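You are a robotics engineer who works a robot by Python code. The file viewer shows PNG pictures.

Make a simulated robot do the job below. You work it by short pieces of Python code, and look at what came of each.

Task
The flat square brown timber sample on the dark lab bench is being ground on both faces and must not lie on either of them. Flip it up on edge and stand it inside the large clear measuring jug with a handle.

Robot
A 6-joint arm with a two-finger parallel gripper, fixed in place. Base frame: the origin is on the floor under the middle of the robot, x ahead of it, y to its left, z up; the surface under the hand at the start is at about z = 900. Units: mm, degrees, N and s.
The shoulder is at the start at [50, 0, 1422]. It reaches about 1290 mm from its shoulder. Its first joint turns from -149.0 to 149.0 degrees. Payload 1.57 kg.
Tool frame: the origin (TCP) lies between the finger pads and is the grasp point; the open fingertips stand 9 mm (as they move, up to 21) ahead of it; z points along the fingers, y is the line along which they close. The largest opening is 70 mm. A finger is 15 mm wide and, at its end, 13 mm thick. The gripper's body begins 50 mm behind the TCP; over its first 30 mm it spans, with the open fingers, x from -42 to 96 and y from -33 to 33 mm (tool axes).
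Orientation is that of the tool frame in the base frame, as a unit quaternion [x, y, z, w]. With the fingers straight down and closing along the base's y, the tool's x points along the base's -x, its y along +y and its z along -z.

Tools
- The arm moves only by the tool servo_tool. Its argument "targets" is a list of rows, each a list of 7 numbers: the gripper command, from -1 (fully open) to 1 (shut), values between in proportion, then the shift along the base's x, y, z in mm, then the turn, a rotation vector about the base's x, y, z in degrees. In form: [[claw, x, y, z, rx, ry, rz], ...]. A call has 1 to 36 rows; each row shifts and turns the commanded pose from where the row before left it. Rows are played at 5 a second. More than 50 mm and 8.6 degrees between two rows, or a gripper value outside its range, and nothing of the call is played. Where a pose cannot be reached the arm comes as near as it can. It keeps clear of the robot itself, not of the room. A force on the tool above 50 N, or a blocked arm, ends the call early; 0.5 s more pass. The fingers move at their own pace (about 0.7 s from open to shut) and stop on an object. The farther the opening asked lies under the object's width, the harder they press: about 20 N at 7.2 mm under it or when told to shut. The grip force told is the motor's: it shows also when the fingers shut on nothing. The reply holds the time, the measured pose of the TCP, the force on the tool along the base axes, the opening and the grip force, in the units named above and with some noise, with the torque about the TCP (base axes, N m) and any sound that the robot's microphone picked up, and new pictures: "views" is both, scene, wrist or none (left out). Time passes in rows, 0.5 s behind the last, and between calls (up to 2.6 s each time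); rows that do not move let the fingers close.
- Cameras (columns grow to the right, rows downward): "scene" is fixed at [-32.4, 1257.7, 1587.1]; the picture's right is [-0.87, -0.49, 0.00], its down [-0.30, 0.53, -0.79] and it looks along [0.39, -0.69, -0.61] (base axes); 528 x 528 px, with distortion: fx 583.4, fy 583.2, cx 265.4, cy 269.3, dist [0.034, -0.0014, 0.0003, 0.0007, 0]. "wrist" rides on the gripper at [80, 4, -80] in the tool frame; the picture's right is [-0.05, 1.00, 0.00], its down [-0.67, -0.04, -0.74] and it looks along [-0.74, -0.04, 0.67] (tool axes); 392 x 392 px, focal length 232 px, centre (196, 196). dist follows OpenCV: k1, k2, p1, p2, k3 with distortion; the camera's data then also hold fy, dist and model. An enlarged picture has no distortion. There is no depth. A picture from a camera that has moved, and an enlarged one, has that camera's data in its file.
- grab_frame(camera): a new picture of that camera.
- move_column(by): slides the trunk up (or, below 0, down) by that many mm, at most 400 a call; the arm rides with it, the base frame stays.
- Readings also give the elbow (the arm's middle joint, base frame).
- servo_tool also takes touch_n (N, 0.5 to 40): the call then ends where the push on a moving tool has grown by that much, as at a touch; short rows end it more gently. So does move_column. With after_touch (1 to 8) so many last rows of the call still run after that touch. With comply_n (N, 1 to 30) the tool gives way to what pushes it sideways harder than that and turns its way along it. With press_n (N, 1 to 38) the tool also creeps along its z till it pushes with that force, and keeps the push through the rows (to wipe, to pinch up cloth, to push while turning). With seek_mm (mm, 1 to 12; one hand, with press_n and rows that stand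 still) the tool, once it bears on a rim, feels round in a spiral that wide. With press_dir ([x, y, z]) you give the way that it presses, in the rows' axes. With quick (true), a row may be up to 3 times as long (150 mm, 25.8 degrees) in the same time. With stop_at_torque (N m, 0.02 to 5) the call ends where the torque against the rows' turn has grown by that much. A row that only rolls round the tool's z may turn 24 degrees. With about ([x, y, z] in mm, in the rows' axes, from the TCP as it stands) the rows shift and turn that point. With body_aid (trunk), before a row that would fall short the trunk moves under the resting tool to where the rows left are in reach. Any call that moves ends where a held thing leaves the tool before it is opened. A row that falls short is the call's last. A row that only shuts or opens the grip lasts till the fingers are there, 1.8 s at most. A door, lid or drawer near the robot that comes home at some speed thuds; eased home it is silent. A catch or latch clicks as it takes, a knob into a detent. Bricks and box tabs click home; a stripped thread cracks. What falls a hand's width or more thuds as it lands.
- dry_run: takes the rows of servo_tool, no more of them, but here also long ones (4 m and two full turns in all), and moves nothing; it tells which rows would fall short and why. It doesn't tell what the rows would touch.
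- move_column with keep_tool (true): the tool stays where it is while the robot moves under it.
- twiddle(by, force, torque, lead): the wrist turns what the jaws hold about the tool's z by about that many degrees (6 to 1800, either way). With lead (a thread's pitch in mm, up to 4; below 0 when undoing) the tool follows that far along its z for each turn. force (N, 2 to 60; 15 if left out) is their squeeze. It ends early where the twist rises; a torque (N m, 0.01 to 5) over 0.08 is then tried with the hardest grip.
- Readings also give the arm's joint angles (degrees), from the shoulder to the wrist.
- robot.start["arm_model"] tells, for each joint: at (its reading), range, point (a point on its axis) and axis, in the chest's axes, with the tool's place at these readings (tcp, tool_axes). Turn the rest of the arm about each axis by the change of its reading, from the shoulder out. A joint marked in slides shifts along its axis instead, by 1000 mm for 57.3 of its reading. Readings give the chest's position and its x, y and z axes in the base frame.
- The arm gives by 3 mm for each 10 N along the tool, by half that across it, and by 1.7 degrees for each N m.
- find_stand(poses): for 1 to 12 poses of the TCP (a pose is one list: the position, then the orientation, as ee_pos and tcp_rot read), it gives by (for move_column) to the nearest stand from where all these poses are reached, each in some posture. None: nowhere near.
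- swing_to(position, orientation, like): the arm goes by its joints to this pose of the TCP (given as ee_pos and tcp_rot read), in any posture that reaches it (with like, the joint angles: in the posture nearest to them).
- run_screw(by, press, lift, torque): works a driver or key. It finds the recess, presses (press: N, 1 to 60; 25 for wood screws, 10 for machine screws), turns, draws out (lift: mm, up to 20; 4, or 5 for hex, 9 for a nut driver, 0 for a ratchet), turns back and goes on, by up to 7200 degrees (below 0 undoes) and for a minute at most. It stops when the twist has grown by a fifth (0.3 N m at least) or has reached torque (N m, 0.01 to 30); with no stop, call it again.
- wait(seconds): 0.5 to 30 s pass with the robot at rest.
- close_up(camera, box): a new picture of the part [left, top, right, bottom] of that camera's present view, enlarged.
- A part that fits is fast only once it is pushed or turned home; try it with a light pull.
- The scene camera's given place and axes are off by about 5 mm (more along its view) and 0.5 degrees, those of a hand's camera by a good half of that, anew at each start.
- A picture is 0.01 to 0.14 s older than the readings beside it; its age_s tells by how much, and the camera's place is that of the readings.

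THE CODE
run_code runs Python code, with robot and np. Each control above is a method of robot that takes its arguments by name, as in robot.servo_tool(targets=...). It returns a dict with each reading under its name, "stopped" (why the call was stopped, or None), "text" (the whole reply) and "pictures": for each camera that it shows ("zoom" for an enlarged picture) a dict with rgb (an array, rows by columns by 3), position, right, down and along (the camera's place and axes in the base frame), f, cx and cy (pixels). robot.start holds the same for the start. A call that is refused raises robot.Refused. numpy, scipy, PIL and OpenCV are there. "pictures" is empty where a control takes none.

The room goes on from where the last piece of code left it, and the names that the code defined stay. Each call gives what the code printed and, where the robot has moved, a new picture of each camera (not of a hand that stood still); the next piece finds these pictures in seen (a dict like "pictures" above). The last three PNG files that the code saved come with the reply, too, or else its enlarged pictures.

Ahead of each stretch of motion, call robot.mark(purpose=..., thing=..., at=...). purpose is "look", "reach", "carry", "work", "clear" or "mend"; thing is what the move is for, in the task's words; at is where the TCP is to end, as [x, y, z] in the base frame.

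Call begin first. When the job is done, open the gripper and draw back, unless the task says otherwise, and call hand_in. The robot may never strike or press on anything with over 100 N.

Request:
begin()

```text
The code runs in /workdir/runs/start0.
t: 0.0
ee_pos: [649.5, 384.5, 1235.8]
tcp_rot: [0.0, 1.0, 0.0, 0.0]
contact_force: [0.2, -0.5, -0.5]
torque: [-0.01, 0.02, -0.03]
grip_width: 69.5
grasp_force: 0.0
joint angles: [-32.5, 0.0, 6.6, 6.6, 0.0, -90.0, 32.5]
elbow: [566.2, 325.9, 1423.5]
trunk travel left (down, up): [-917.0, 53.0]
chest position: [-0.2, 0.6, 1421.5]
chest axes: [[1.0, 0.0, 0.0001], [0.0, 1.0, -0.0001], [-0.0001, 0.0001, 1.0]]
at 0 s; pictures: scene, wrist
```

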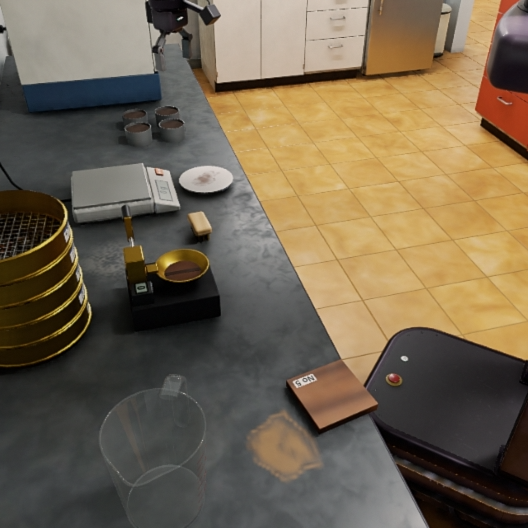

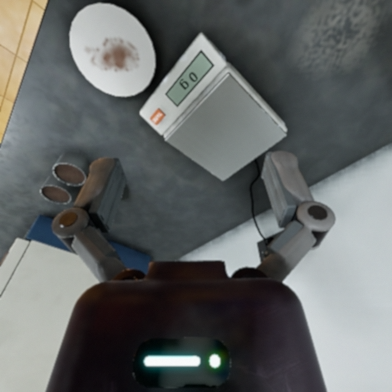

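```python
import json
s=robot.start
for k,v in s.items():
    if k!='pictures': print(k,v)
for k,p in s['pictures'].items():
    print(k,{a:b for a,b in p.items() if a!='rgb'})
z1=robot.close_up(camera='scene',box=[270,335,400,465])
z2=robot.close_up(camera='scene',box=[70,358,240,528])
print({a:b for a,b in z1['pictures']['zoom'].items() if a!='rgb'}, z1['pictures']['zoom']['rgb'].shape)
```

```text
stopped None
text t: 0.0
ee_pos: [649.5, 384.5, 1235.8]
tcp_rot: [0.0, 1.0, 0.0, 0.0]
contact_force: [0.2, -0.5, -0.5]
torque: [-0.01, 0.02, -0.03]
grip_width: 69.5
grasp_force: 0.0
joint angles: [-32.5, 0.0, 6.6, 6.6, 0.0, -90.0, 32.5]
elbow: [566.2, 325.9, 1423.5]
trunk travel left (down, up): [-917.0, 53.0]
chest position: [-0.2, 0.6, 1421.5]
chest axes: [[1.0, 0.0, 0.0001], [0.0, 1.0, -0.0001], [-0.0001, 0.0001, 1.0]]
t 0.0
ee_pos [649.5, 384.5, 1235.8]
tcp_rot [0.0, 1.0, 0.0, 0.0]
contact_force [0.2, -0.5, -0.5]
torque [-0.01, 0.02, -0.03]
grip_width 69.5
grasp_force 0.0
joint angles [-32.5, 0.0, 6.6, 6.6, 0.0, -90.0, 32.5]
elbow [566.2, 325.9, 1423.5]
trunk travel left (down, up) [-917.0, 53.0]
chest position [-0.2, 0.6, 1421.5]
chest axes [[1.0, 0.0, 0.0001], [0.0, 1.0, -0.0001], [-0.0001, 0.0001, 1.0]]
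arm_model {'at': [-32.5, 0.01, 6.64, 6.64, 0.0, -90.0, 32.5], 'range': [[-147.0, 147.0], [0.0, 0.0], [0.0, 18.0], [0.0, 18.0], [-164.0, 164.0], [-115.0, 115.0], [-172.0, 172.0]], 'point': [[50.1, -0.1, -109.8], [50.1, -0.1, 0.2], [451.5, 255.6, 0.1], [566.1, 328.6, 0.1], [566.1, 328.6, 0.1], [650.4, 382.4, 0.1], [650.4, 382.4, -64.9]], 'axis': [[-0.0001, 0.0001, -1.0], [0.0, 0.0, 0.0], [0.8434, 0.5373, 0.0], [0.8434, 0.5373, 0.0], [0.8434, 0.5373, 0.0], [0.5373, -0.8434, 0.0], [-0.0001, 0.0, -1.0]], 'slides': [False, False, True, True, False, False, False], 'tcp': [650.4, 382.4, -186.0], 'tool_axes': [[-1.0, 0.0, 0.0001], [0.0001, 1.0, 0.0], [-0.0001, 0.0, -1.0]]}
scene {'position': array([ -32.4, 1257.7, 1587.1]), 'right': array([-0.8716, -0.4903,  0.    ]), 'down': array([-0.2977,  0.5291, -0.7946]), 'along': array([ 0.3896, -0.6926, -0.6071]), 'f': 583.4, 'cx': 265.4, 'cy': 269.3, 'fy': 583.2, 'dist': array([ 0.034 , -0.0014,  0.0003,  0.0007,  0.    ]), 'model': 'radial', 'age_s': 0.051}
wrist {'position': array([ 570.5,  388.1, 1316.8]), 'right': array([5.200e-02, 9.987e-01, 4.000e-04]), 'down': array([ 0.667 , -0.0351,  0.7443]), 'along': array([ 0.7432, -0.0385, -0.6679]), 'f': 231.6, 'cx': 196.0, 'cy': 196.0, 'age_s': 0.049}
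{'position': array([ -32.4, 1257.7, 1587.1]), 'right': array([-0.8716, -0.4903,  0.    ]), 'down': array([-0.2977,  0.5291, -0.7946]), 'along': array([ 0.3896, -0.6926, -0.6071]), 'f': 2375.6, 'cx': -18.5, 'cy': -266.4, 'age_s': 0.051} (528, 528, 3)
at 0 s; pictures: 002_zoom.png, 003_zoom.png
```

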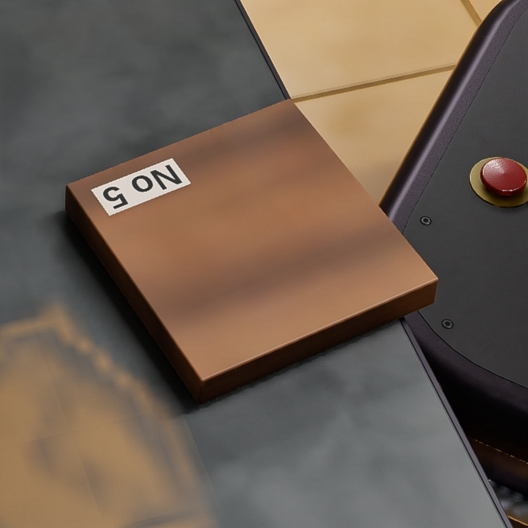

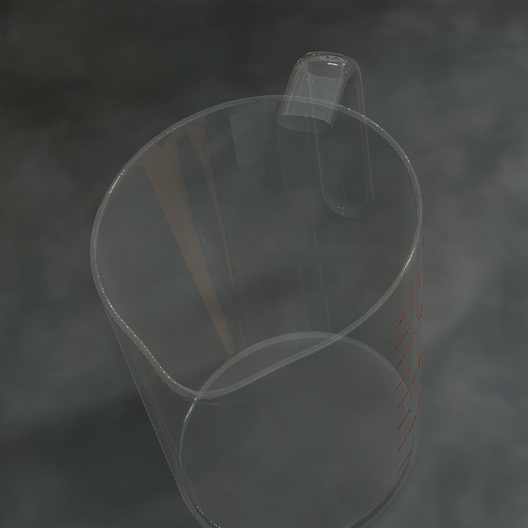

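```python
import cv2
from scipy.spatial.transform import Rotation as Rot
from PIL import Image
def ray(p,u,v):
    if 'dist' in p and p.get('dist') is not None:
        K=np.array([[p['f'],0,p['cx']],[0,p.get('fy',p['f']),p['cy']],[0,0,1.]])
        x,y=cv2.undistortPoints(np.array([[[u,v]]],float),K,np.array(p['dist'],float))[0,0]
    else:
        x=(u-p['cx'])/p['f'];y=(v-p['cy'])/p['f']
    d=x*np.array(p['right'])+y*np.array(p['down'])+np.array(p['along'])
    return np.array(p['position'],float),d/np.linalg.norm(d)
def onz(p,u,v,z):
    o,d=ray(p,u,v);return o+d*(z-o[2])/d[2]
def proj(p,P):
    q=np.array(P,float)-p['position']
    x=q@p['right']/(q@p['along']);y=q@p['down']/(q@p['along'])
    if p.get('dist') is not None:
        k1,k2,p1,p2,k3=p['dist'];r2=x*x+y*y;c=1+k1*r2+k2*r2*r2
        x,y=x*c+2*p1*x*y+p2*(r2+2*x*x),y*c+p1*(r2+2*y*y)+2*p2*x*y
    return np.array([p['cx']+p['f']*x,p['cy']+p.get('fy',p['f'])*y])
Z1=z1['pictures']['zoom'];Z2=z2['pictures']['zoom'];S=s['pictures']['scene'];W0=s['pictures']['wrist']
np.set_printoptions(precision=1,suppress=True)
for zt in (915,920):
    c=[onz(Z1,*uv,zt) for uv in [(66,186),(291,99),(438,279),(201,381)]]
    print(zt,c,[np.linalg.norm(c[i]-c[(i+1)%4]) for i in range(4)])
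print([onz(Z1,*uv,900) for uv in [(66,210),(435,302),(199,404)]])
print('edge',[onz(Z1,*uv,900) for uv in [(240,0),(290,98),(404,320),(512,527)]])
print('edge',[onz(S,*uv,900) for uv in [(190,66),(250,185),(428,527)]])
Image.fromarray(S['rgb']).resize((1056,1056),Image.LANCZOS).save('s.png')
a=robot.close_up(camera='scene',box=[282,345,382,445])['pictures']['zoom']
Image.fromarray(a['rgb']).resize((1056,1056),Image.LANCZOS).save('a.png')
```

```text
915 [array([235.1, 717.8, 915. ]), array([179.8, 635.6, 915. ]), array([ 98.5, 691.3, 915. ]), array([153.6, 773.2, 915. ])] [np.float64(99.0953071624513), np.float64(98.57023992299341), np.float64(98.72267910874041), np.float64(98.61792212094021)]
920 [array([233.2, 721.8, 920. ]), array([178.2, 640.2, 920. ]), array([ 97.5, 695.5, 920. ]), array([152.2, 776.8, 920. ])] [np.float64(98.35810059227985), np.float64(97.83693952184043), np.float64(97.98824465621288), np.float64(97.88426699431517)]
[array([235.6, 716.3, 900. ]), array([ 98.6, 689.2, 900. ]), array([154.2, 771.6, 900. ])]
edge [array([225.6, 580.1, 900. ]), array([185.1, 621.4, 900. ]), array([105.4, 702.4, 900. ]), array([ 42.8, 765.2, 900. ])]
edge [array([1223., -429.,  900.]), array([603.5, 202.4, 900. ]), array([-18.8, 828.6, 900. ])]
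at 0 s; pictures: s.png, a.png
```

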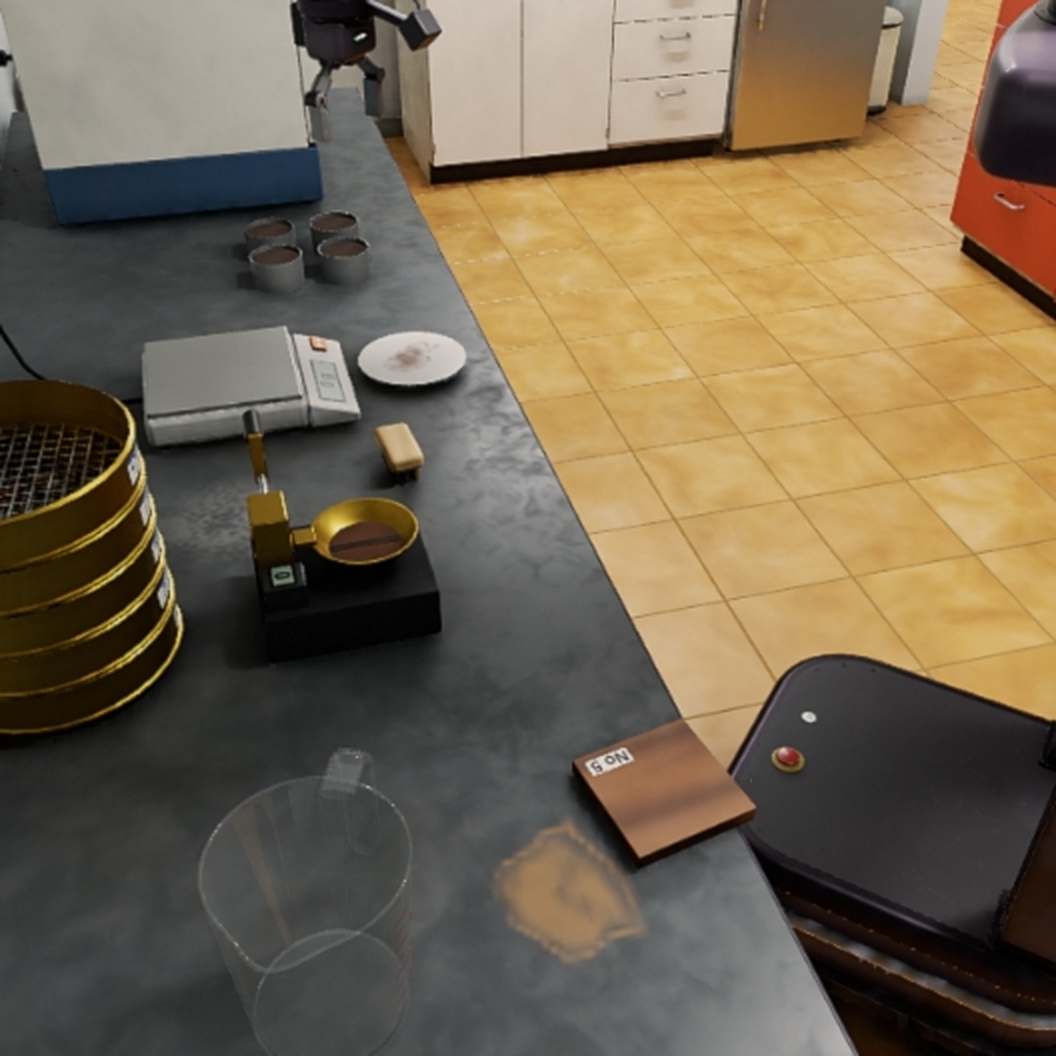

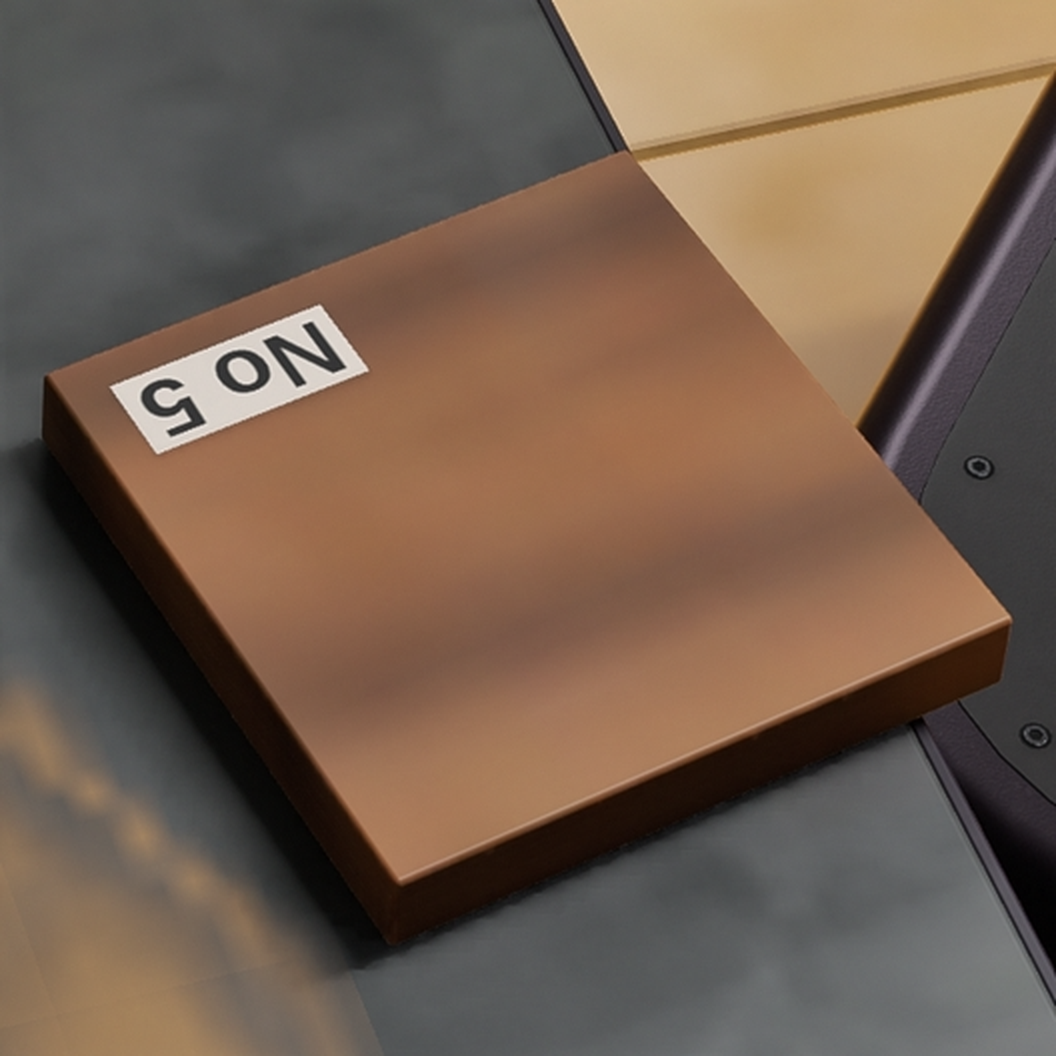

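```python
def save(p,name,scale=2,gain=1.0,off=0):
    im=np.clip((p['rgb'].astype(float)-off)*gain,0,255).astype(np.uint8)
    Image.fromarray(im).resize((im.shape[1]*scale,im.shape[0]*scale),Image.LANCZOS).save(name)
J1=robot.close_up(camera='scene',box=[90,370,220,500])['pictures']['zoom']
J2=robot.close_up(camera='scene',box=[110,418,220,528])['pictures']['zoom']
save(J1,'j1.png',2,2.5,25);save(J2,'j2.png',2,2.5,25)
G=robot.close_up(camera='scene',box=[130,0,230,100])['pictures']['zoom']
save(G,'g.png',2,1.3)
```

```text
at 0 s; pictures: j1.png, j2.png, g.png
```

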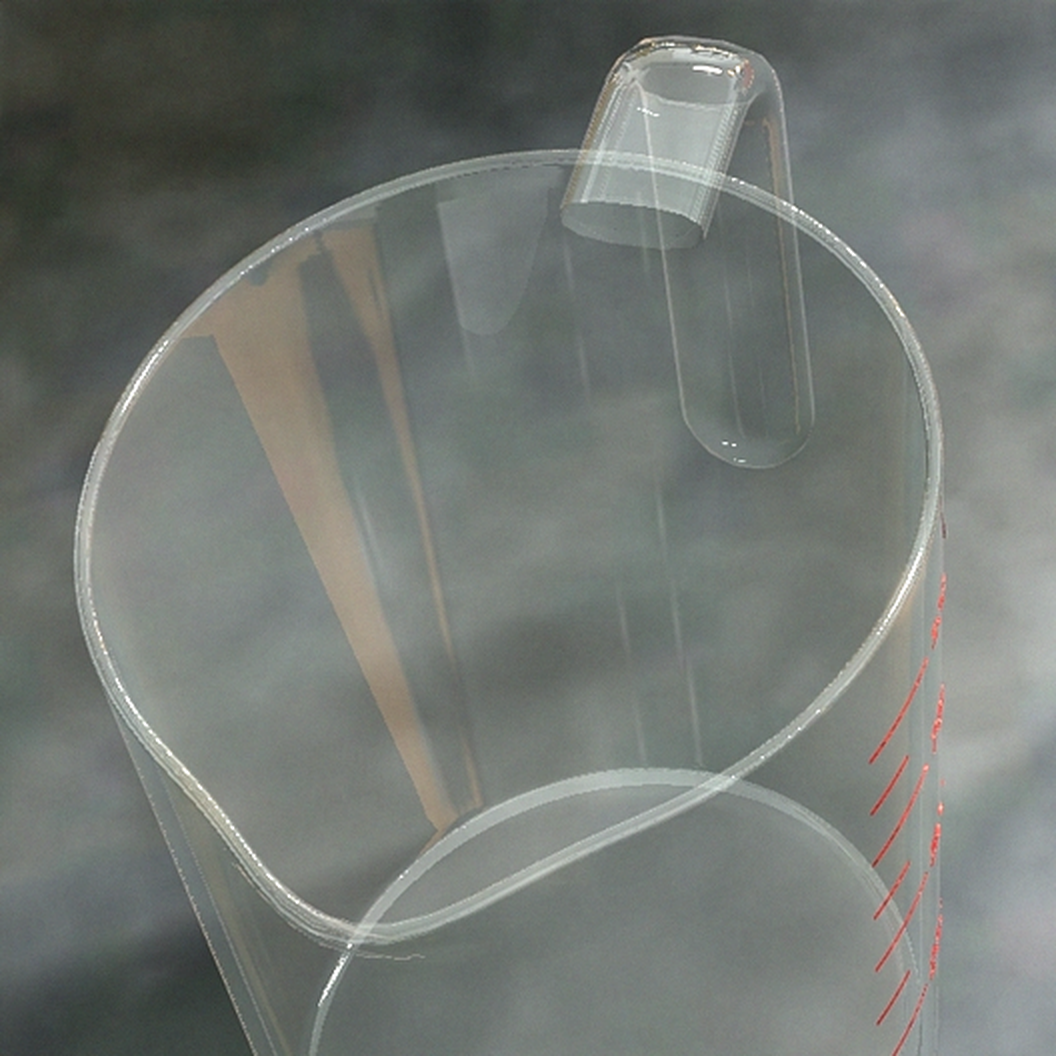

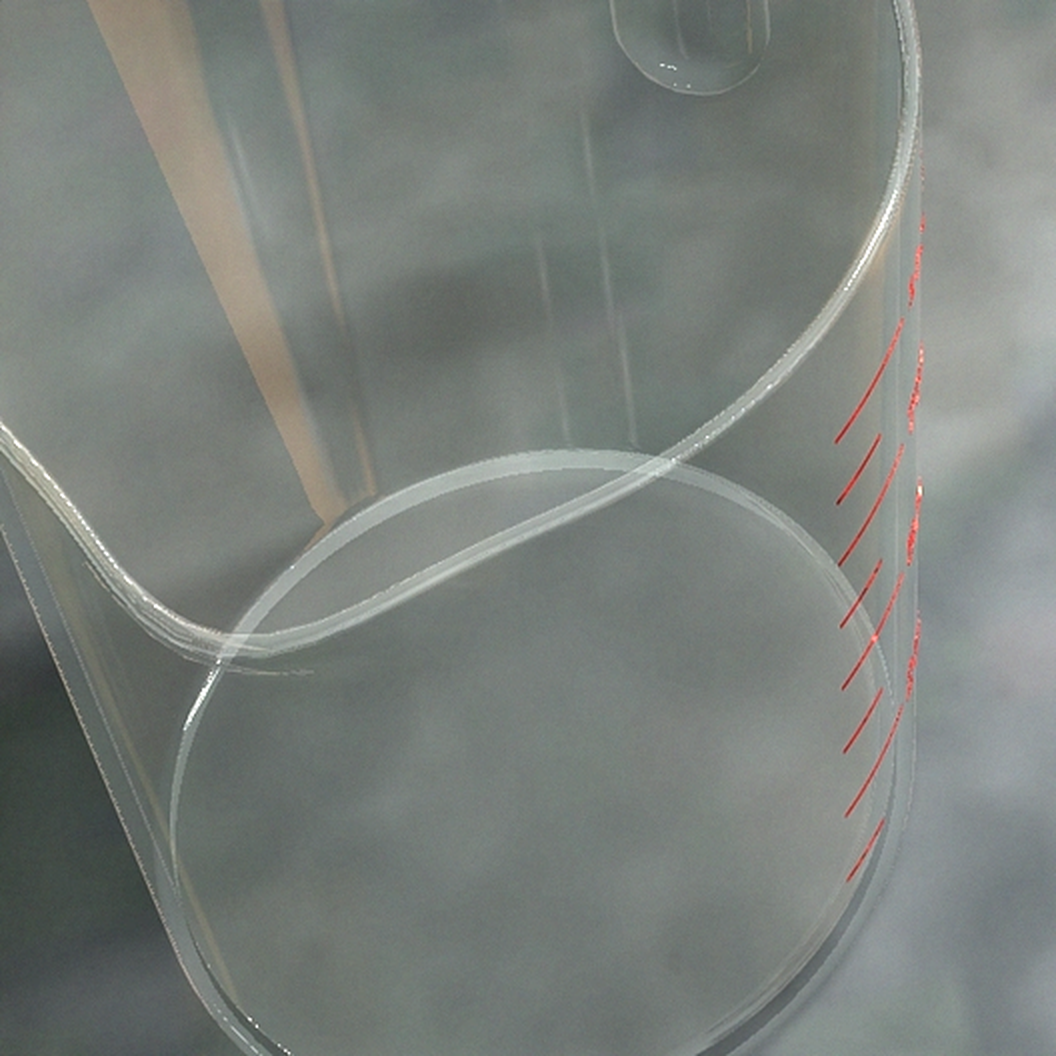

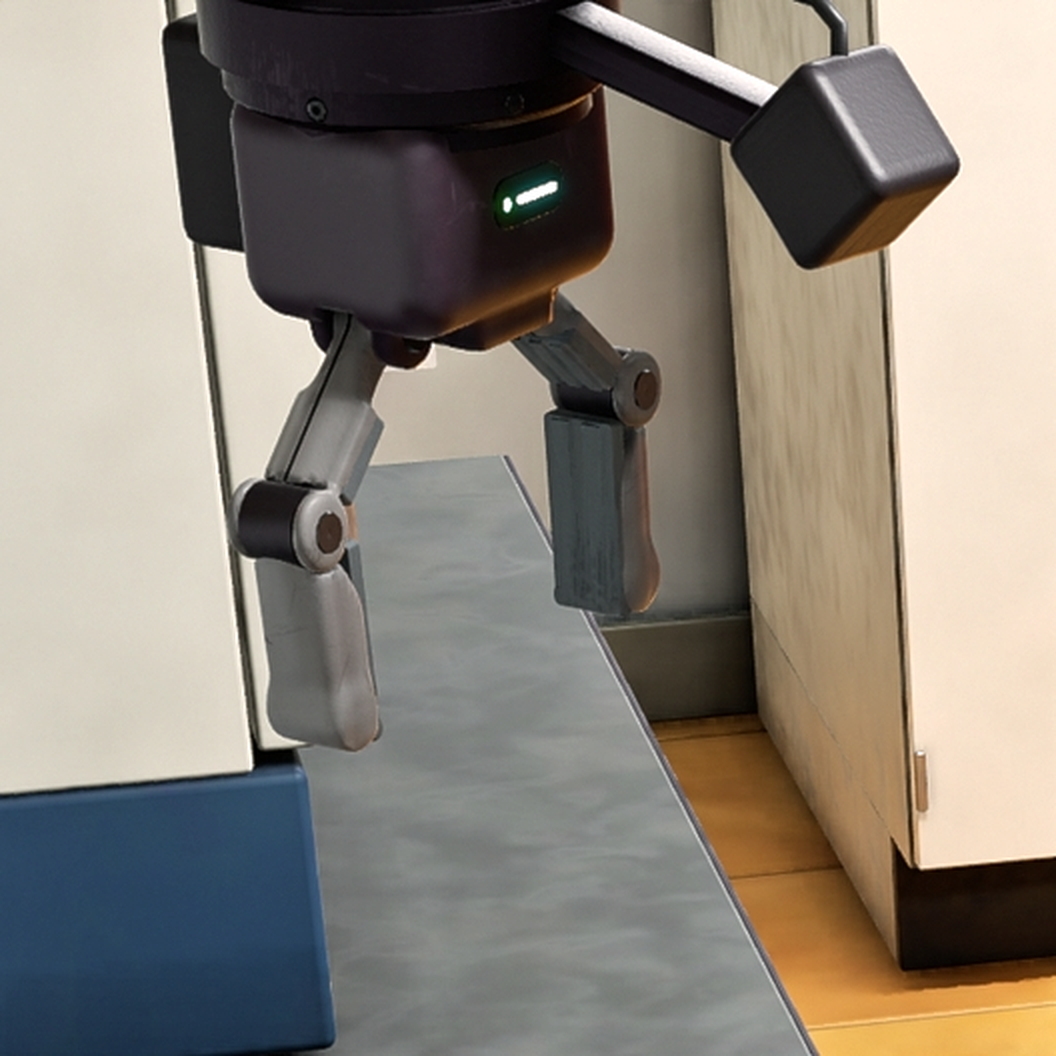

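```python
from scipy.optimize import least_squares
def circ(P):
    P=np.array(P)[:,:2];A=np.c_[2*P,np.ones(len(P))];b=(P**2).sum(1)
    c=np.linalg.lstsq(A,b,rcond=None)[0];r=np.sqrt(c[2]+c[0]**2+c[1]**2)
    return c[:2],r,np.std(np.linalg.norm(P-c[:2],axis=1))
h=lambda uv:((uv[0]+.5)/2-.5,(uv[1]+.5)/2-.5)
rim=[(83,560),(94,480),(130,400),(180,328),(250,263),(330,215),(430,175),(550,157),(650,164),(750,194),(830,243),(895,310),(928,390),(934,470),(920,550),(880,630),(95,640)]
flo=[(175,820),(190,725),(240,630),(330,540),(430,487),(570,459),(700,478),(790,530),(860,615),(890,720),(892,800),(860,895),(800,980),(740,1035),(180,915),(205,985),(260,1045)]
for z in (900,903,906):print(z,circ([onz(J2,*h(u),z) for u in flo]))
for z in range(1020,1110,10):print(z,circ([onz(J1,*h(u),z) for u in rim]), onz(J1,*h((350,935)),z))
```

```text
900 (array([283.3, 956.5]), np.float64(47.950018932642045), np.float64(0.3415756376511309))
903 (array([281.9, 957.8]), np.float64(47.740660677954935), np.float64(0.3400842580659837))
906 (array([280.6, 959.2]), np.float64(47.531302423261586), np.float64(0.3385928784808321))
1020 (array([294.9, 944.9]), np.float64(60.85291537922078), np.float64(0.22434160318248192)) [ 268.3 1013.8 1020. ]
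1030 (array([289.1, 950.5]), np.float64(59.77986097295467), np.float64(0.22038565884843778)) [ 263.  1018.1 1030. ]
1040 (array([283.4, 956. ]), np.float64(58.70680656669771), np.float64(0.2164297145144337)) [ 257.7 1022.4 1040. ]
1050 (array([277.6, 961.5]), np.float64(57.633752160426155), np.float64(0.21247377018040187)) [ 252.4 1026.7 1050. ]
1060 (array([271.8, 967. ]), np.float64(56.560697754168004), np.float64(0.20851782584638046)) [ 247.1 1031.  1060. ]
1070 (array([266. , 972.5]), np.float64(55.48764334789571), np.float64(0.2045618815123318)) [ 241.8 1035.3 1070. ]
1080 (array([260.3, 978. ]), np.float64(54.414588941633035), np.float64(0.2006059371783342)) [ 236.5 1039.6 1080. ]
1090 (array([254.5, 983.5]), np.float64(53.34153453537947), np.float64(0.19664999284431384)) [ 231.2 1043.9 1090. ]
1100 (array([248.7, 989.1]), np.float64(52.26848012911108), np.float64(0.1926940485102865)) [ 225.9 1048.2 1100. ]
at 0 s; pictures: none, as the robot has not moved
```

```python
C=np.array([282,957.5])
def axd(p,u,v):
    o,d=ray(p,u,v);t=((C-o[:2])@d[:2])/(d[:2]@d[:2]);P=o+t*d
    return round(np.linalg.norm(P[:2]-C),1),round(P[2],1)
for n,L in dict(lo=[(0,525),(75,705),(150,890)],li=[(12,480),(95,680),(165,850)],ro=[(921,120),(918,500),(915,780)],ri=[(900,300),(897,700)]).items():
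    print(n,[axd(J2,*h(u)) for u in L])
J3=robot.close_up(camera='scene',box=[105,468,165,528])['pictures']['zoom']
J4=robot.close_up(camera='scene',box=[160,468,220,528])['pictures']['zoom']
save(J3,'j3.png',2,3,25);save(J4,'j4.png',2,3,35)
A=a
top=[(45,374),(627,150),(1012,619),(401,884)];bot={0:(43,440),2:(1001,680),3:(394,944)}
def slab(x,zb=900):
    cx,cy,th,L,W,T=x
    e1=np.array([np.cos(th),np.sin(th),0]);e2=np.array([-np.sin(th),np.cos(th),0])
    c=np.array([cx,cy,zb])
    B=[c+e1*L/2-e2*W/2,c-e1*L/2-e2*W/2,c-e1*L/2+e2*W/2,c+e1*L/2+e2*W/2]
    return [b+[0,0,T] for b in B],B
def res(x):
    T,B=slab(x)
    return np.concatenate([proj(A,T[i])-h(top[i]) for i in range(4)]+[proj(A,B[i])-h(bot[i]) for i in bot])
r=least_squares(res,[166,704,1,98,98,17]);print(r.x,np.degrees(r.x[2]),r.fun);X0=r.x
print(slab(X0))
print('edge',[onz(A,*h(u),900) for u in [(537,0),(553,0),(917,722),(1055,1012),(1055,985)]])
# gripper in the picture
for P in ([649.5,384.5+35,1235.8-9],[649.5,384.5-35,1235.8-9],[649.5-7.5,384.5-35,1235.8-9],[649.5+7.5,384.5-35,1235.8-9],[570.5,388.1,1316.8]): print(P,proj(G,P)*2+.5)
```

```text
lo [(np.float64(56.4), np.float64(994.3)), (np.float64(53.6), np.float64(953.8)), (np.float64(50.6), np.float64(909.1))]
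li [(np.float64(53.8), np.float64(1001.4)), (np.float64(50.5), np.float64(956.8)), (np.float64(47.6), np.float64(915.9))]
ro [(np.float64(58.9), np.float64(1028.4)), (np.float64(53.8), np.float64(950.7)), (np.float64(49.5), np.float64(886.3))]
ri [(np.float64(54.2), np.float64(993.0)), (np.float64(48.3), np.float64(905.7))]
[167.3 703.    1.   98.6  99.1  13.4] 56.05653938096117 [ 0.1  0.8 -0.8  0.6  0.6 -0.4 -0.6 -1.1  0.1 -0.9  0.5  0.5  0.1  0.4]
([array([235.9, 716.2, 913.4]), array([180.9, 634.4, 913.4]), array([ 98.7, 689.8, 913.4]), array([153.7, 771.6, 913.4])], [array([235.9, 716.2, 900. ]), array([180.9, 634.4, 900. ]), array([ 98.7, 689.8, 900. ]), array([153.7, 771.6, 900. ])])
edge [array([210.2, 598.8, 900. ]), array([208. , 597.5, 900. ]), array([106.4, 702.2, 900. ]), array([ 72.8, 738.3, 900. ]), array([ 74.3, 734.2, 900. ])]
[649.5, 419.5, 1226.8] [365.6 748.5]
[649.5, 349.5, 1226.8] [602.5 634. ]
[642.0, 349.5, 1226.8] [636.7 640.6]
[657.0, 349.5, 1226.8] [568.5 627.4]
[570.5, 388.1, 1316.8] [818.1 216.7]
at 0 s; pictures: j3.png, j4.png
```

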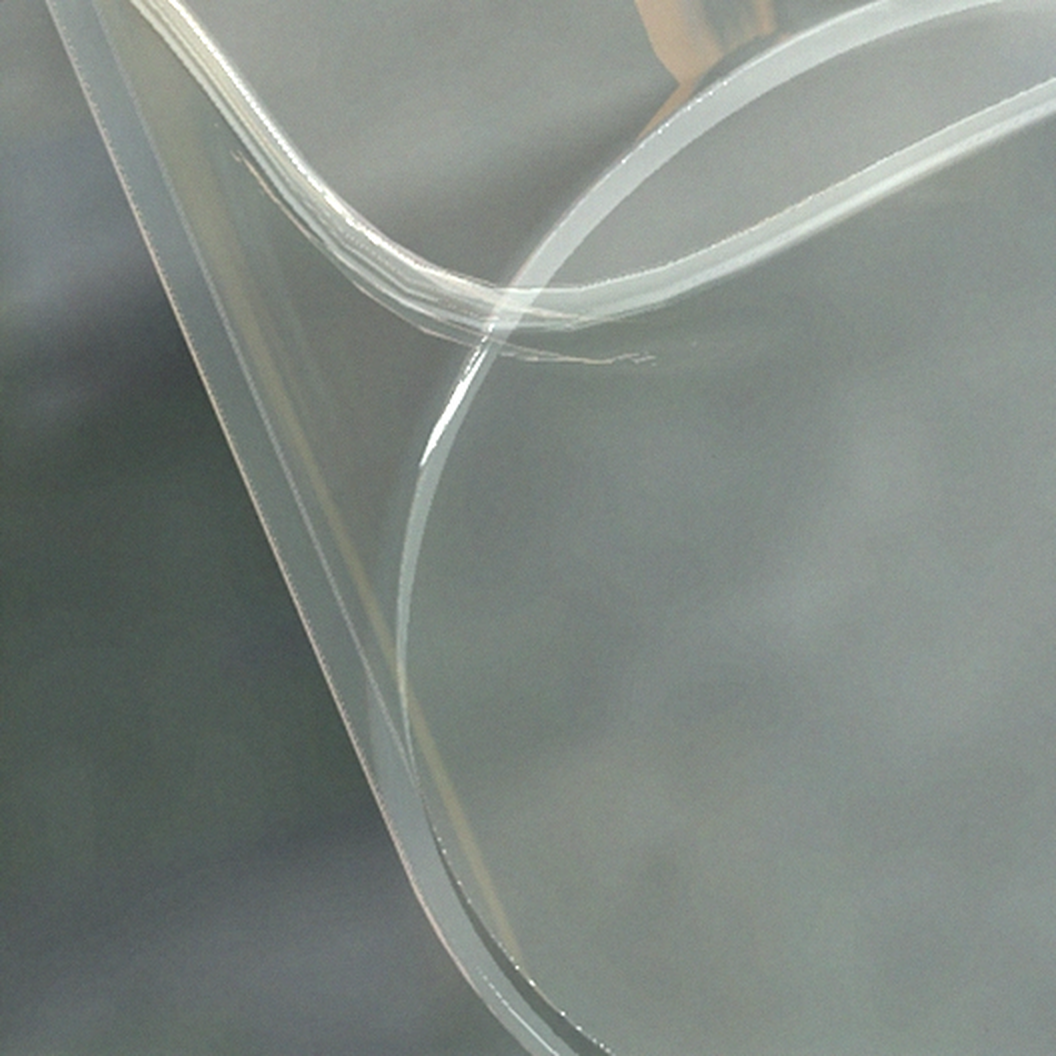

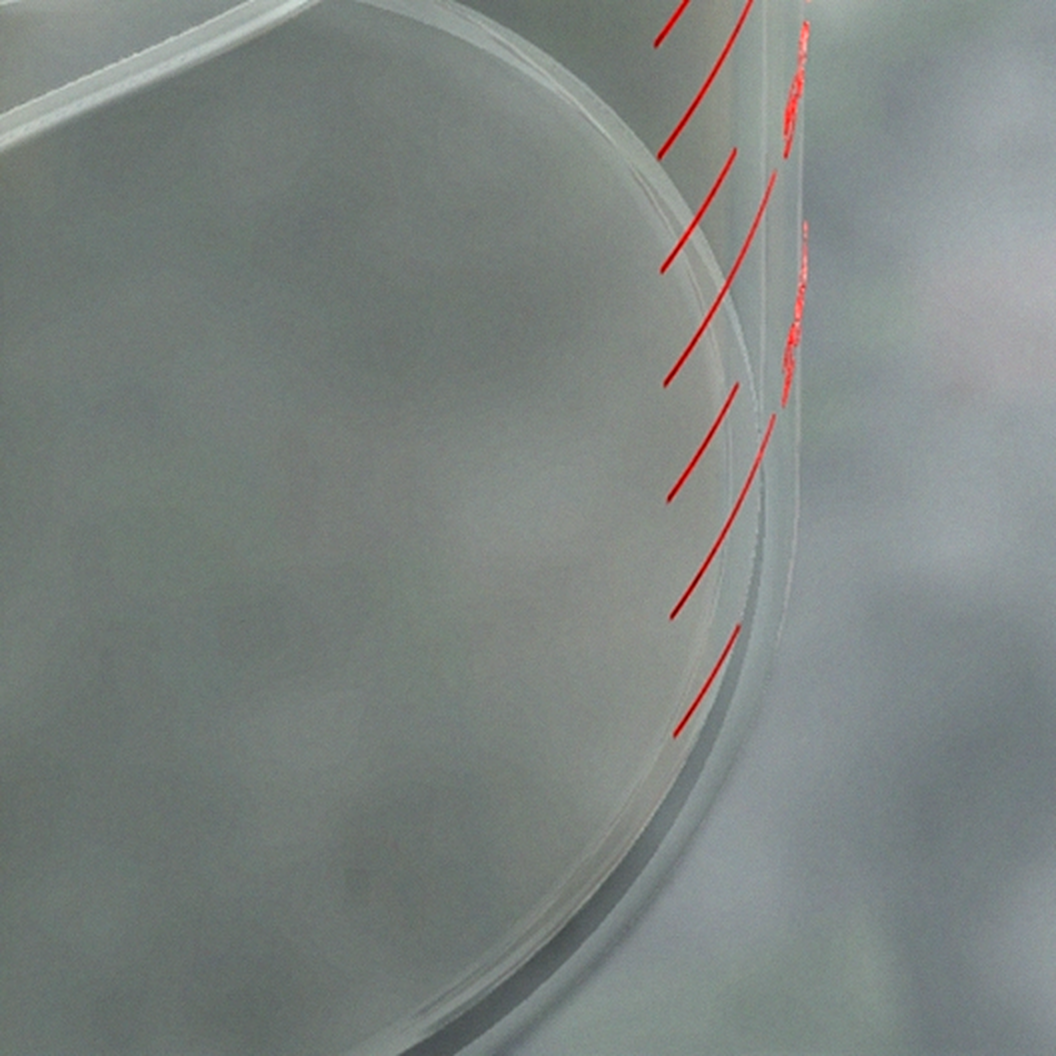

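```python
def u(deg): return np.array([np.cos(np.radians(deg)),np.sin(np.radians(deg)),0.])
def Rxz(x,z):
    x=np.array(x,float);z=np.array(z,float);return Rot.from_matrix(np.c_[x,np.cross(z,x),z])
def Rdown(xdeg): return Rxz(u(xdeg),[0,0,-1])
def Rside(zdeg): return Rxz(u(zdeg-90),u(zdeg))
def tryit(f,**k):
    try:
        r=f(**k);print(r['text']);return r
    except robot.Refused as e: print('REFUSED',e)
tryit(robot.dry_run,targets=[[-1,0,0,-20,0,0,0]]*16)
p0=np.array(s['ee_pos']);R0=Rot.from_quat(s['tcp_rot'])
P1=np.array([215,755,1100.]);R1=Rdown(225)
tryit(robot.dry_run,targets=[[-1,*(P1-p0),*(R1*R0.inv()).as_rotvec(degrees=True)]])
for P,R in [([215,755,920],R1),([125,655,907],Rside(45)),([100,630,907],Rside(45)),([282,957,1160],R1),([282,957,1000],R1)]:
    tryit(robot.find_stand,poses=[[*P,*R.as_quat()]])
# heights of things on the way
print('sieve base',[onz(S,*x,900) for x in [(90,315),(60,353),(10,367)]])
print('cup device base',[onz(S,*x,900) for x in [(134,331),(220,316)]])
```

```text
would fall short: row 1, 2, 3, 4, 5, 6, 7, 8, 9, 10, 11, 12, 13, 14, 15, 16 (row 1: the arm can't take that pose from this posture; short by 20.0 mm and 0.0 degrees; no clear posture reaches the last pose from here; with body_aid the robot looks for a place from which the rows are in reach)
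would fall short: row 1 (row 1: the arm can't take that pose from this posture; short by 581.0 mm and 44.0 degrees; no clear posture reaches the last pose from here; with body_aid the robot looks for a place from which the rows are in reach)
by: None
by: None
by: None
by: None
by: None
sieve base [array([612.1, 739.9, 900. ]), array([589.9, 833.3, 900. ]), array([636.1, 894. , 900. ])]
cup device base [array([518.6, 734.2, 900. ]), array([411.8, 630.6, 900. ])]
at 0 s; pictures: scene, wrist
```

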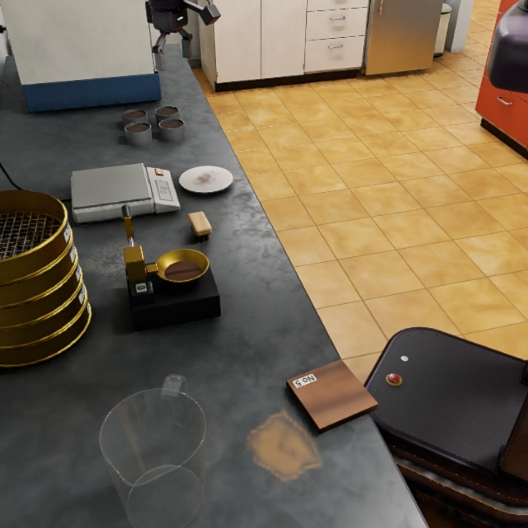

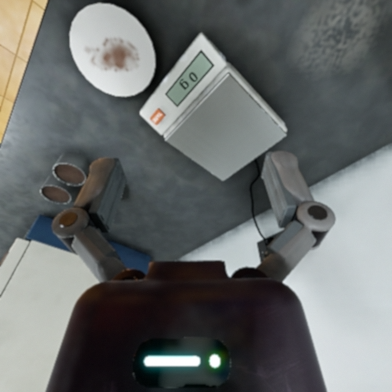

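```python
P1=np.array([215,755,p0[2]])
tryit(robot.dry_run,targets=[[-1,*(P1-p0),*(R1*R0.inv()).as_rotvec(degrees=True)]])
for dz in (-2,-5,-10,10): 
    print(dz);tryit(robot.dry_run,targets=[[-1,0,0,dz,0,0,0]])
for z in (1235.8,1215.8,1185.8,1135.8,1035.8,935.8):
    print(z);tryit(robot.find_stand,poses=[[215,755,z,*R1.as_quat()]])
P2=np.array([100,630,p0[2]+186]);R2=Rside(45)
tryit(robot.dry_run,targets=[[-1,*(P2-p0),*(R2*R0.inv()).as_rotvec(degrees=True)]])
tryit(robot.find_stand,poses=[[*P2,*R2.as_quat()]])
print([m for m in dir(robot) if not m.startswith('_')])
```

```text
every row is in reach
-2
every row is in reach
-5
would fall short: row 1 (row 1: the arm can't take that pose from this posture; short by 5.0 mm and 0.0 degrees; no clear posture reaches the last pose from here; with body_aid the robot looks for a place from which the rows are in reach)
-10
would fall short: row 1 (row 1: the arm can't take that pose from this posture; short by 10.0 mm and 0.0 degrees; no clear posture reaches the last pose from here; with body_aid the robot looks for a place from which the rows are in reach)
10
would fall short: row 1 (row 1: the arm can't take that pose from this posture; short by 10.0 mm and 0.0 degrees; no clear posture reaches the last pose from here; with body_aid the robot looks for a place from which the rows are in reach)
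1235.8
by: 0.0
1215.8
by: None
1185.8
by: None
1135.8
by: -100.0
1035.8
by: -200.0
935.8
by: -300.0
would fall short: row 1 (row 1: the arm can't take that pose from this posture; short by 626.0 mm and 147.0 degrees; no clear posture reaches the last pose from here; with body_aid the robot looks for a place from which the rows are in reach)
by: None
['Refused', 'start']
at 0 s; pictures: scene, wrist
```

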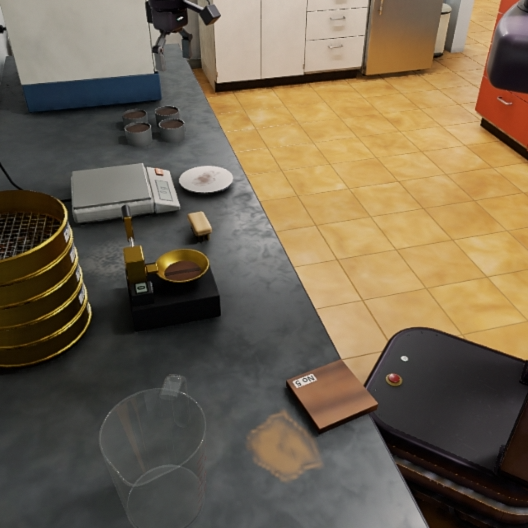

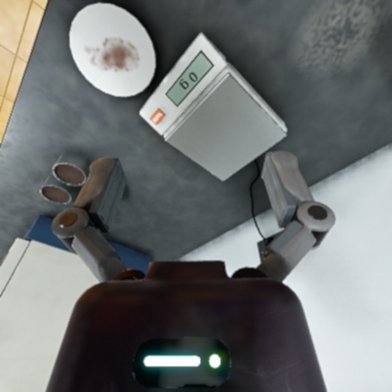

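```python
SH=np.array([49.9,0.5]);LT=186.0
def rz(a):return Rot.from_euler('z',a,degrees=True)
def fk(q,zc):
    psi,rad,q5,q6,q7=q
    Rb=Rot.from_matrix(np.c_[[0,0,-1],[0,1,0],[1,0,0]])
    R=rz(psi)*Rot.from_euler('x',q5,degrees=True)*Rot.from_euler('y',-q6,degrees=True)*Rot.from_euler('x',q7,degrees=True)*Rb
    w=np.array([*SH,zc])+u(psi)*rad
    return w+R.apply([0,0,LT]),R
def ik(P,R,like):
    w=np.array(P)-R.apply([0,0,LT]);d=w[:2]-SH
    psi=np.degrees(np.arctan2(d[1],d[0]));rad=np.linalg.norm(d)
    f=lambda x:(fk([psi,rad,*x],0)[1]*R.inv()).as_rotvec()
    x=least_squares(f,like).x
    return np.array([psi,rad,*x]),w[2]
print(ik(p0,R0,[0,-90,0]))
for zd in (56,45,35):
  for P in ([100,630],[125,655],[90,690],[150,680],[200,730]):
    for flip in (0,180):
        R=Rside(zd)*rz(flip)
        P2=np.array([*P,p0[2]+186])
        print(zd,P,flip,ik(P2,R,[-90,-50,0] if flip==0 else [90,50,0])[0],robot.find_stand(poses=[[*P2,*R.as_quat()]])['text'])
```

```text
(array([ 32.6, 712. ,   0. , -90. ,  32.6]), np.float64(1421.8))
56 [100, 630] 0 [ 96.5 478.3 -90.  -40.5   0. ] by: None
56 [100, 630] 180 [ 96.5 478.3  90.   40.5  -0. ] by: None
56 [125, 655] 0 [ 93.3 501.1 -90.  -37.3  -0. ] by: 0.0
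56 [125, 655] 180 [ 93.3 501.1  90.   37.3   0. ] by: 0.0
56 [90, 690] 0 [ 96.8 539.1 -90.  -40.8  -0. ] by: None
56 [90, 690] 180 [ 96.8 539.1  90.   40.8   0. ] by: None
56 [150, 680] 0 [ 90.4 525.3 -90.  -34.4   0. ] by: 0.0
56 [150, 680] 180 [ 90.4 525.3  90.   34.4  -0. ] by: 0.0
56 [200, 730] 0 [ 85.4 577.1 -90.  -29.4  -0. ] by: 0.0
56 [200, 730] 180 [ 85.4 577.1  90.   29.4  -0. ] by: 0.0
45 [100, 630] 0 [ 99.3 504.6 -90.  -54.3  -0. ] by: None
45 [100, 630] 180 [ 99.3 504.6  90.   54.3   0. ] by: None
45 [125, 655] 0 [ 96.2 526.  -90.  -51.2  -0. ] by: None
45 [125, 655] 180 [ 96.2 526.   90.   51.2   0. ] by: None
45 [90, 690] 0 [ 99.3 565.4 -90.  -54.3   0. ] by: None
45 [90, 690] 180 [ 99.3 565.4  90.   54.3  -0. ] by: None
45 [150, 680] 0 [ 93.3 548.9 -90.  -48.3   0. ] by: 0.0
45 [150, 680] 180 [ 93.3 548.9  90.   48.3  -0. ] by: 0.0
45 [200, 730] 0 [ 88.2 598.3 -90.  -43.2   0. ] by: 0.0
45 [200, 730] 180 [ 88.2 598.3  90.   43.2  -0. ] by: 0.0
35 [100, 630] 0 [101.1 532.7 -90.  -66.1  -0. ] by: None
35 [100, 630] 180 [101.1 532.7  90.   66.1   0. ] by: None
35 [125, 655] 0 [ 98.  553.2 -90.  -63.    0. ] by: None
35 [125, 655] 180 [ 98.  553.2  90.   63.   -0. ] by: None
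35 [90, 690] 0 [100.9 593.5 -90.  -65.9  -0. ] by: None
35 [90, 690] 180 [100.9 593.5  90.   65.9   0. ] by: None
35 [150, 680] 0 [ 95.2 575.2 -90.  -60.2  -0. ] by: 0.0
35 [150, 680] 180 [ 95.2 575.2  90.   60.2  -0. ] by: 0.0
35 [200, 730] 0 [ 90.2 622.8 -90.  -55.2   0. ] by: 0.0
35 [200, 730] 180 [ 90.2 622.8  90.   55.2  -0. ] by: 0.0
at 0 s; pictures: scene, wrist
```

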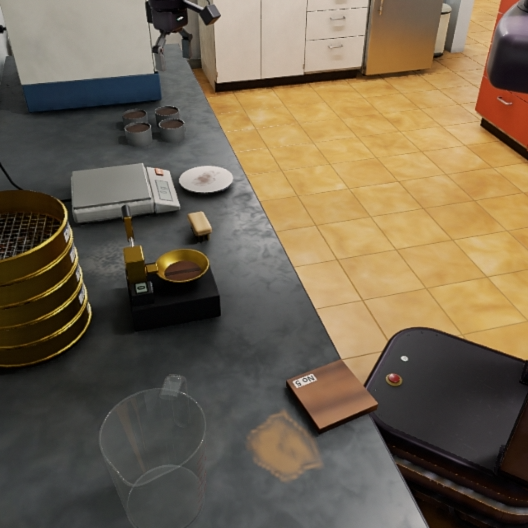

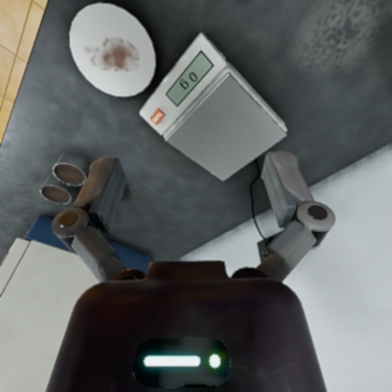

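```python
last=s
def claw(w): return float(np.clip(1-2*w/70,-1,1))
def cur(): return np.array(last['ee_pos'],float),Rot.from_quat(last['tcp_rot'])
def rows_from(poses,g):
    out=[]
    for i in range(1,len(poses)):
        gi=g[i-1] if hasattr(g,'__len__') else g
        out.append([float(gi),*map(float,poses[i][0]-poses[i-1][0]),*map(float,(poses[i][1]*poses[i-1][1].inv()).as_rotvec(degrees=True))])
    return out
def ease(n): 
    t=np.linspace(0,1,n+1);return t*t*(3-2*t)
def line(P,R,n,start=None):
    p,r=start or cur();rv=(R*r.inv()).as_rotvec()
    return [(p+(np.array(P)-p)*e,Rot.from_rotvec(rv*e)*r) for e in ease(n)]
def do(f,**k):
    global last
    last=f(**k);print(last['text']);print();return last
far=np.array([194.8,743.9,0]);Pp=far+u(56)*21
Rp=Rdown(236)
rows=rows_from(line([Pp[0],Pp[1],p0[2]],Rp,20),claw(50))
print(robot.dry_run(targets=rows)['text'])
robot.mark(purpose='reach',thing='timber sample',at=[float(Pp[0]),float(Pp[1]),919])
do(robot.servo_tool,targets=rows)
do(robot.move_column,by=-250)
W1=robot.grab_frame(camera='wrist')['pictures']['wrist'];save(W1,'w1.png',3)
print(proj(S,last['ee_pos']))
```

```text
every row is in reach
t: 4.5
ee_pos: [207.1, 759.1, 1235.9]
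tcp_rot: [-0.471, 0.882, -0.001, 0.001]
contact_force: [0.2, 0.1, -0.4]
torque: [0.01, -0.01, -0.05]
grip_width: 49.8
grasp_force: 0.1
joint angles: [-78.4, 0.0, 8.5, 8.5, -0.1, -90.0, 22.2]
elbow: [185.2, 660.6, 1422.7]
joints allow a turn about the tool's z of: [150.0, -190.0]
trunk travel left (down, up): [-917.0, 53.0]
chest position: [-0.4, 0.6, 1421.5]
chest axes: [[1.0, 0.0, 0.0002], [0.0, 1.0, 0.0], [-0.0002, 0.0, 1.0]]

t: 7.8
ee_pos: [206.4, 760.6, 985.9]
tcp_rot: [-0.471, 0.882, -0.001, 0.001]
contact_force: [-0.5, -0.3, -0.4]
torque: [-0.01, -0.05, -0.01]
grip_width: 49.8
grasp_force: 0.0
joint angles: [-78.3, 0.0, 8.5, 8.5, -0.1, -90.0, 22.2]
elbow: [187.0, 662.8, 1170.8]
trunk travel left (down, up): [-667.0, 303.0]
chest position: [-0.5, 0.9, 1171.6]
chest axes: [[1.0, 0.0, 0.0002], [0.0, 1.0, -0.0001], [-0.0002, 0.0001, 1.0]]

[291.3 373.8]
at 8 s; pictures: scene, wrist, w1.png
```

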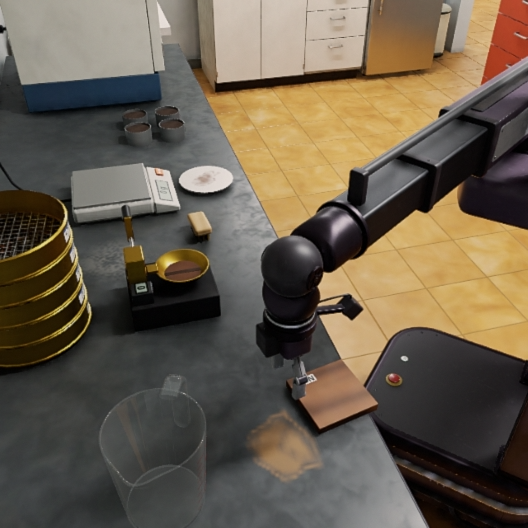

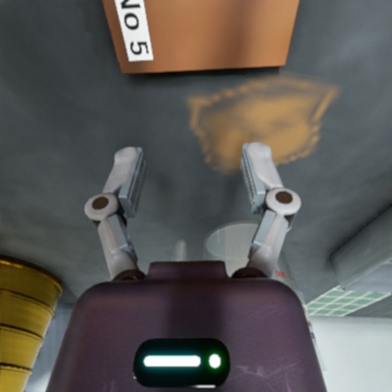

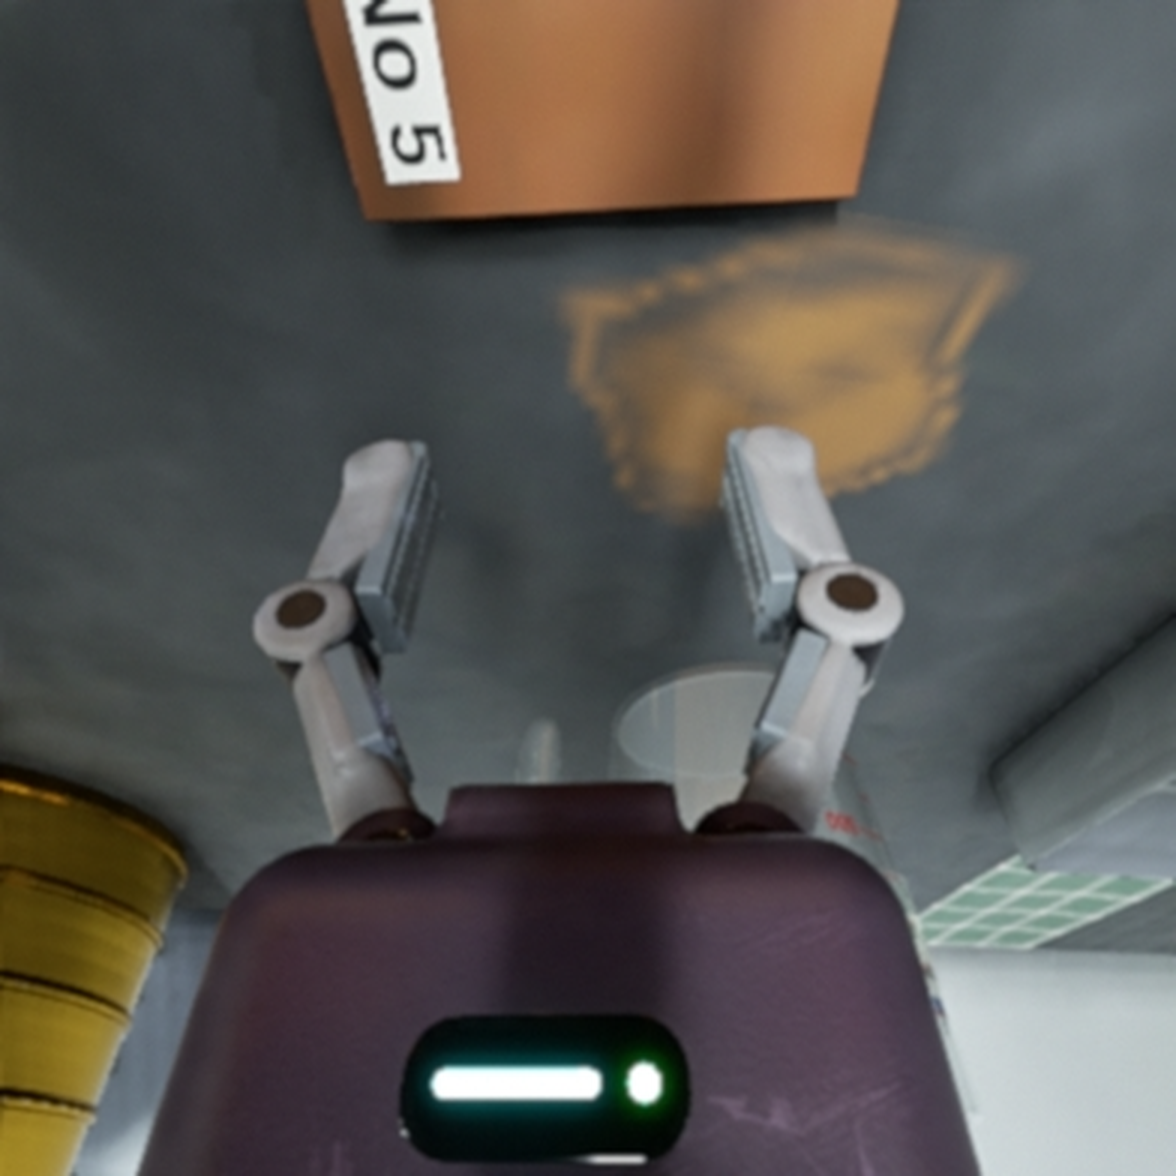

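```python
def tri(rs):
    A_=np.zeros((3,3));b=np.zeros(3)
    for o,d in rs:
        M=np.eye(3)-np.outer(d,d);A_+=M;b+=M@o
    P=np.linalg.solve(A_,b);return P,[round(float(np.linalg.norm(np.cross(P-o,d))),1) for o,d in rs]
h3=lambda uv:((uv[0]+.5)/3,(uv[1]+.5)/3)
for w,a_ in [((366,220),top[0]),((857,196),top[3]),((386,185),(110,385)),((461,181),(158,454))]:
    print(tri([ray(W1,*h3(w)),ray(A,*h(a_))]),onz(W1,*h3(w),913.4))
p,R=cur()
def totool(cam,uv,axis,val,pose=None):
    p,R=pose or cur()
    o,d=ray(cam,*uv);o=R.inv().apply(o-p);d=R.inv().apply(d);return o+d*(val-o[axis])/d[axis]
for w in [(426,443),(729,432)]: print('tip',totool(W1,h3(w),0,7.5))
for w in [(380,588),(768,572)]: print('padtop',totool(W1,h3(w),0,7.5))
G1=robot.close_up(camera='scene',box=[250,325,340,415])['pictures']['zoom'];save(G1,'g1.png',2,1.2)
for t in ([7.5,25,16],[-7.5,25,16],[7.5,-25,16],[-7.5,-25,16]): print(t,proj(G1,p+R.apply(t))*2)
```

```text
(array([235. , 713.5, 909.2]), [2.5, 2.5]) [230.3 713.1 913.4]
(array([150.5, 770.6, 912.9]), [3.2, 3.2]) [147.5 769.4 913.4]
(array([225.6, 711.5, 910.4]), [2.3, 2.3]) [221.9 711.2 913.4]
(array([213. , 720.2, 911.3]), [2.7, 2.7]) [209.4 719.6 913.4]
tip [  7.5 -29.8  20.8]
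tip [ 7.5 23.1 20. ]
padtop [  7.5 -31.1 -13.4]
padtop [  7.5  24.  -13.1]
[7.5, 25, 16] [640.9 790.3]
[-7.5, 25, 16] [528.1 835.7]
[7.5, -25, 16] [435.4 505.1]
[-7.5, -25, 16] [326.1 546.6]
at 8 s; pictures: g1.png
```

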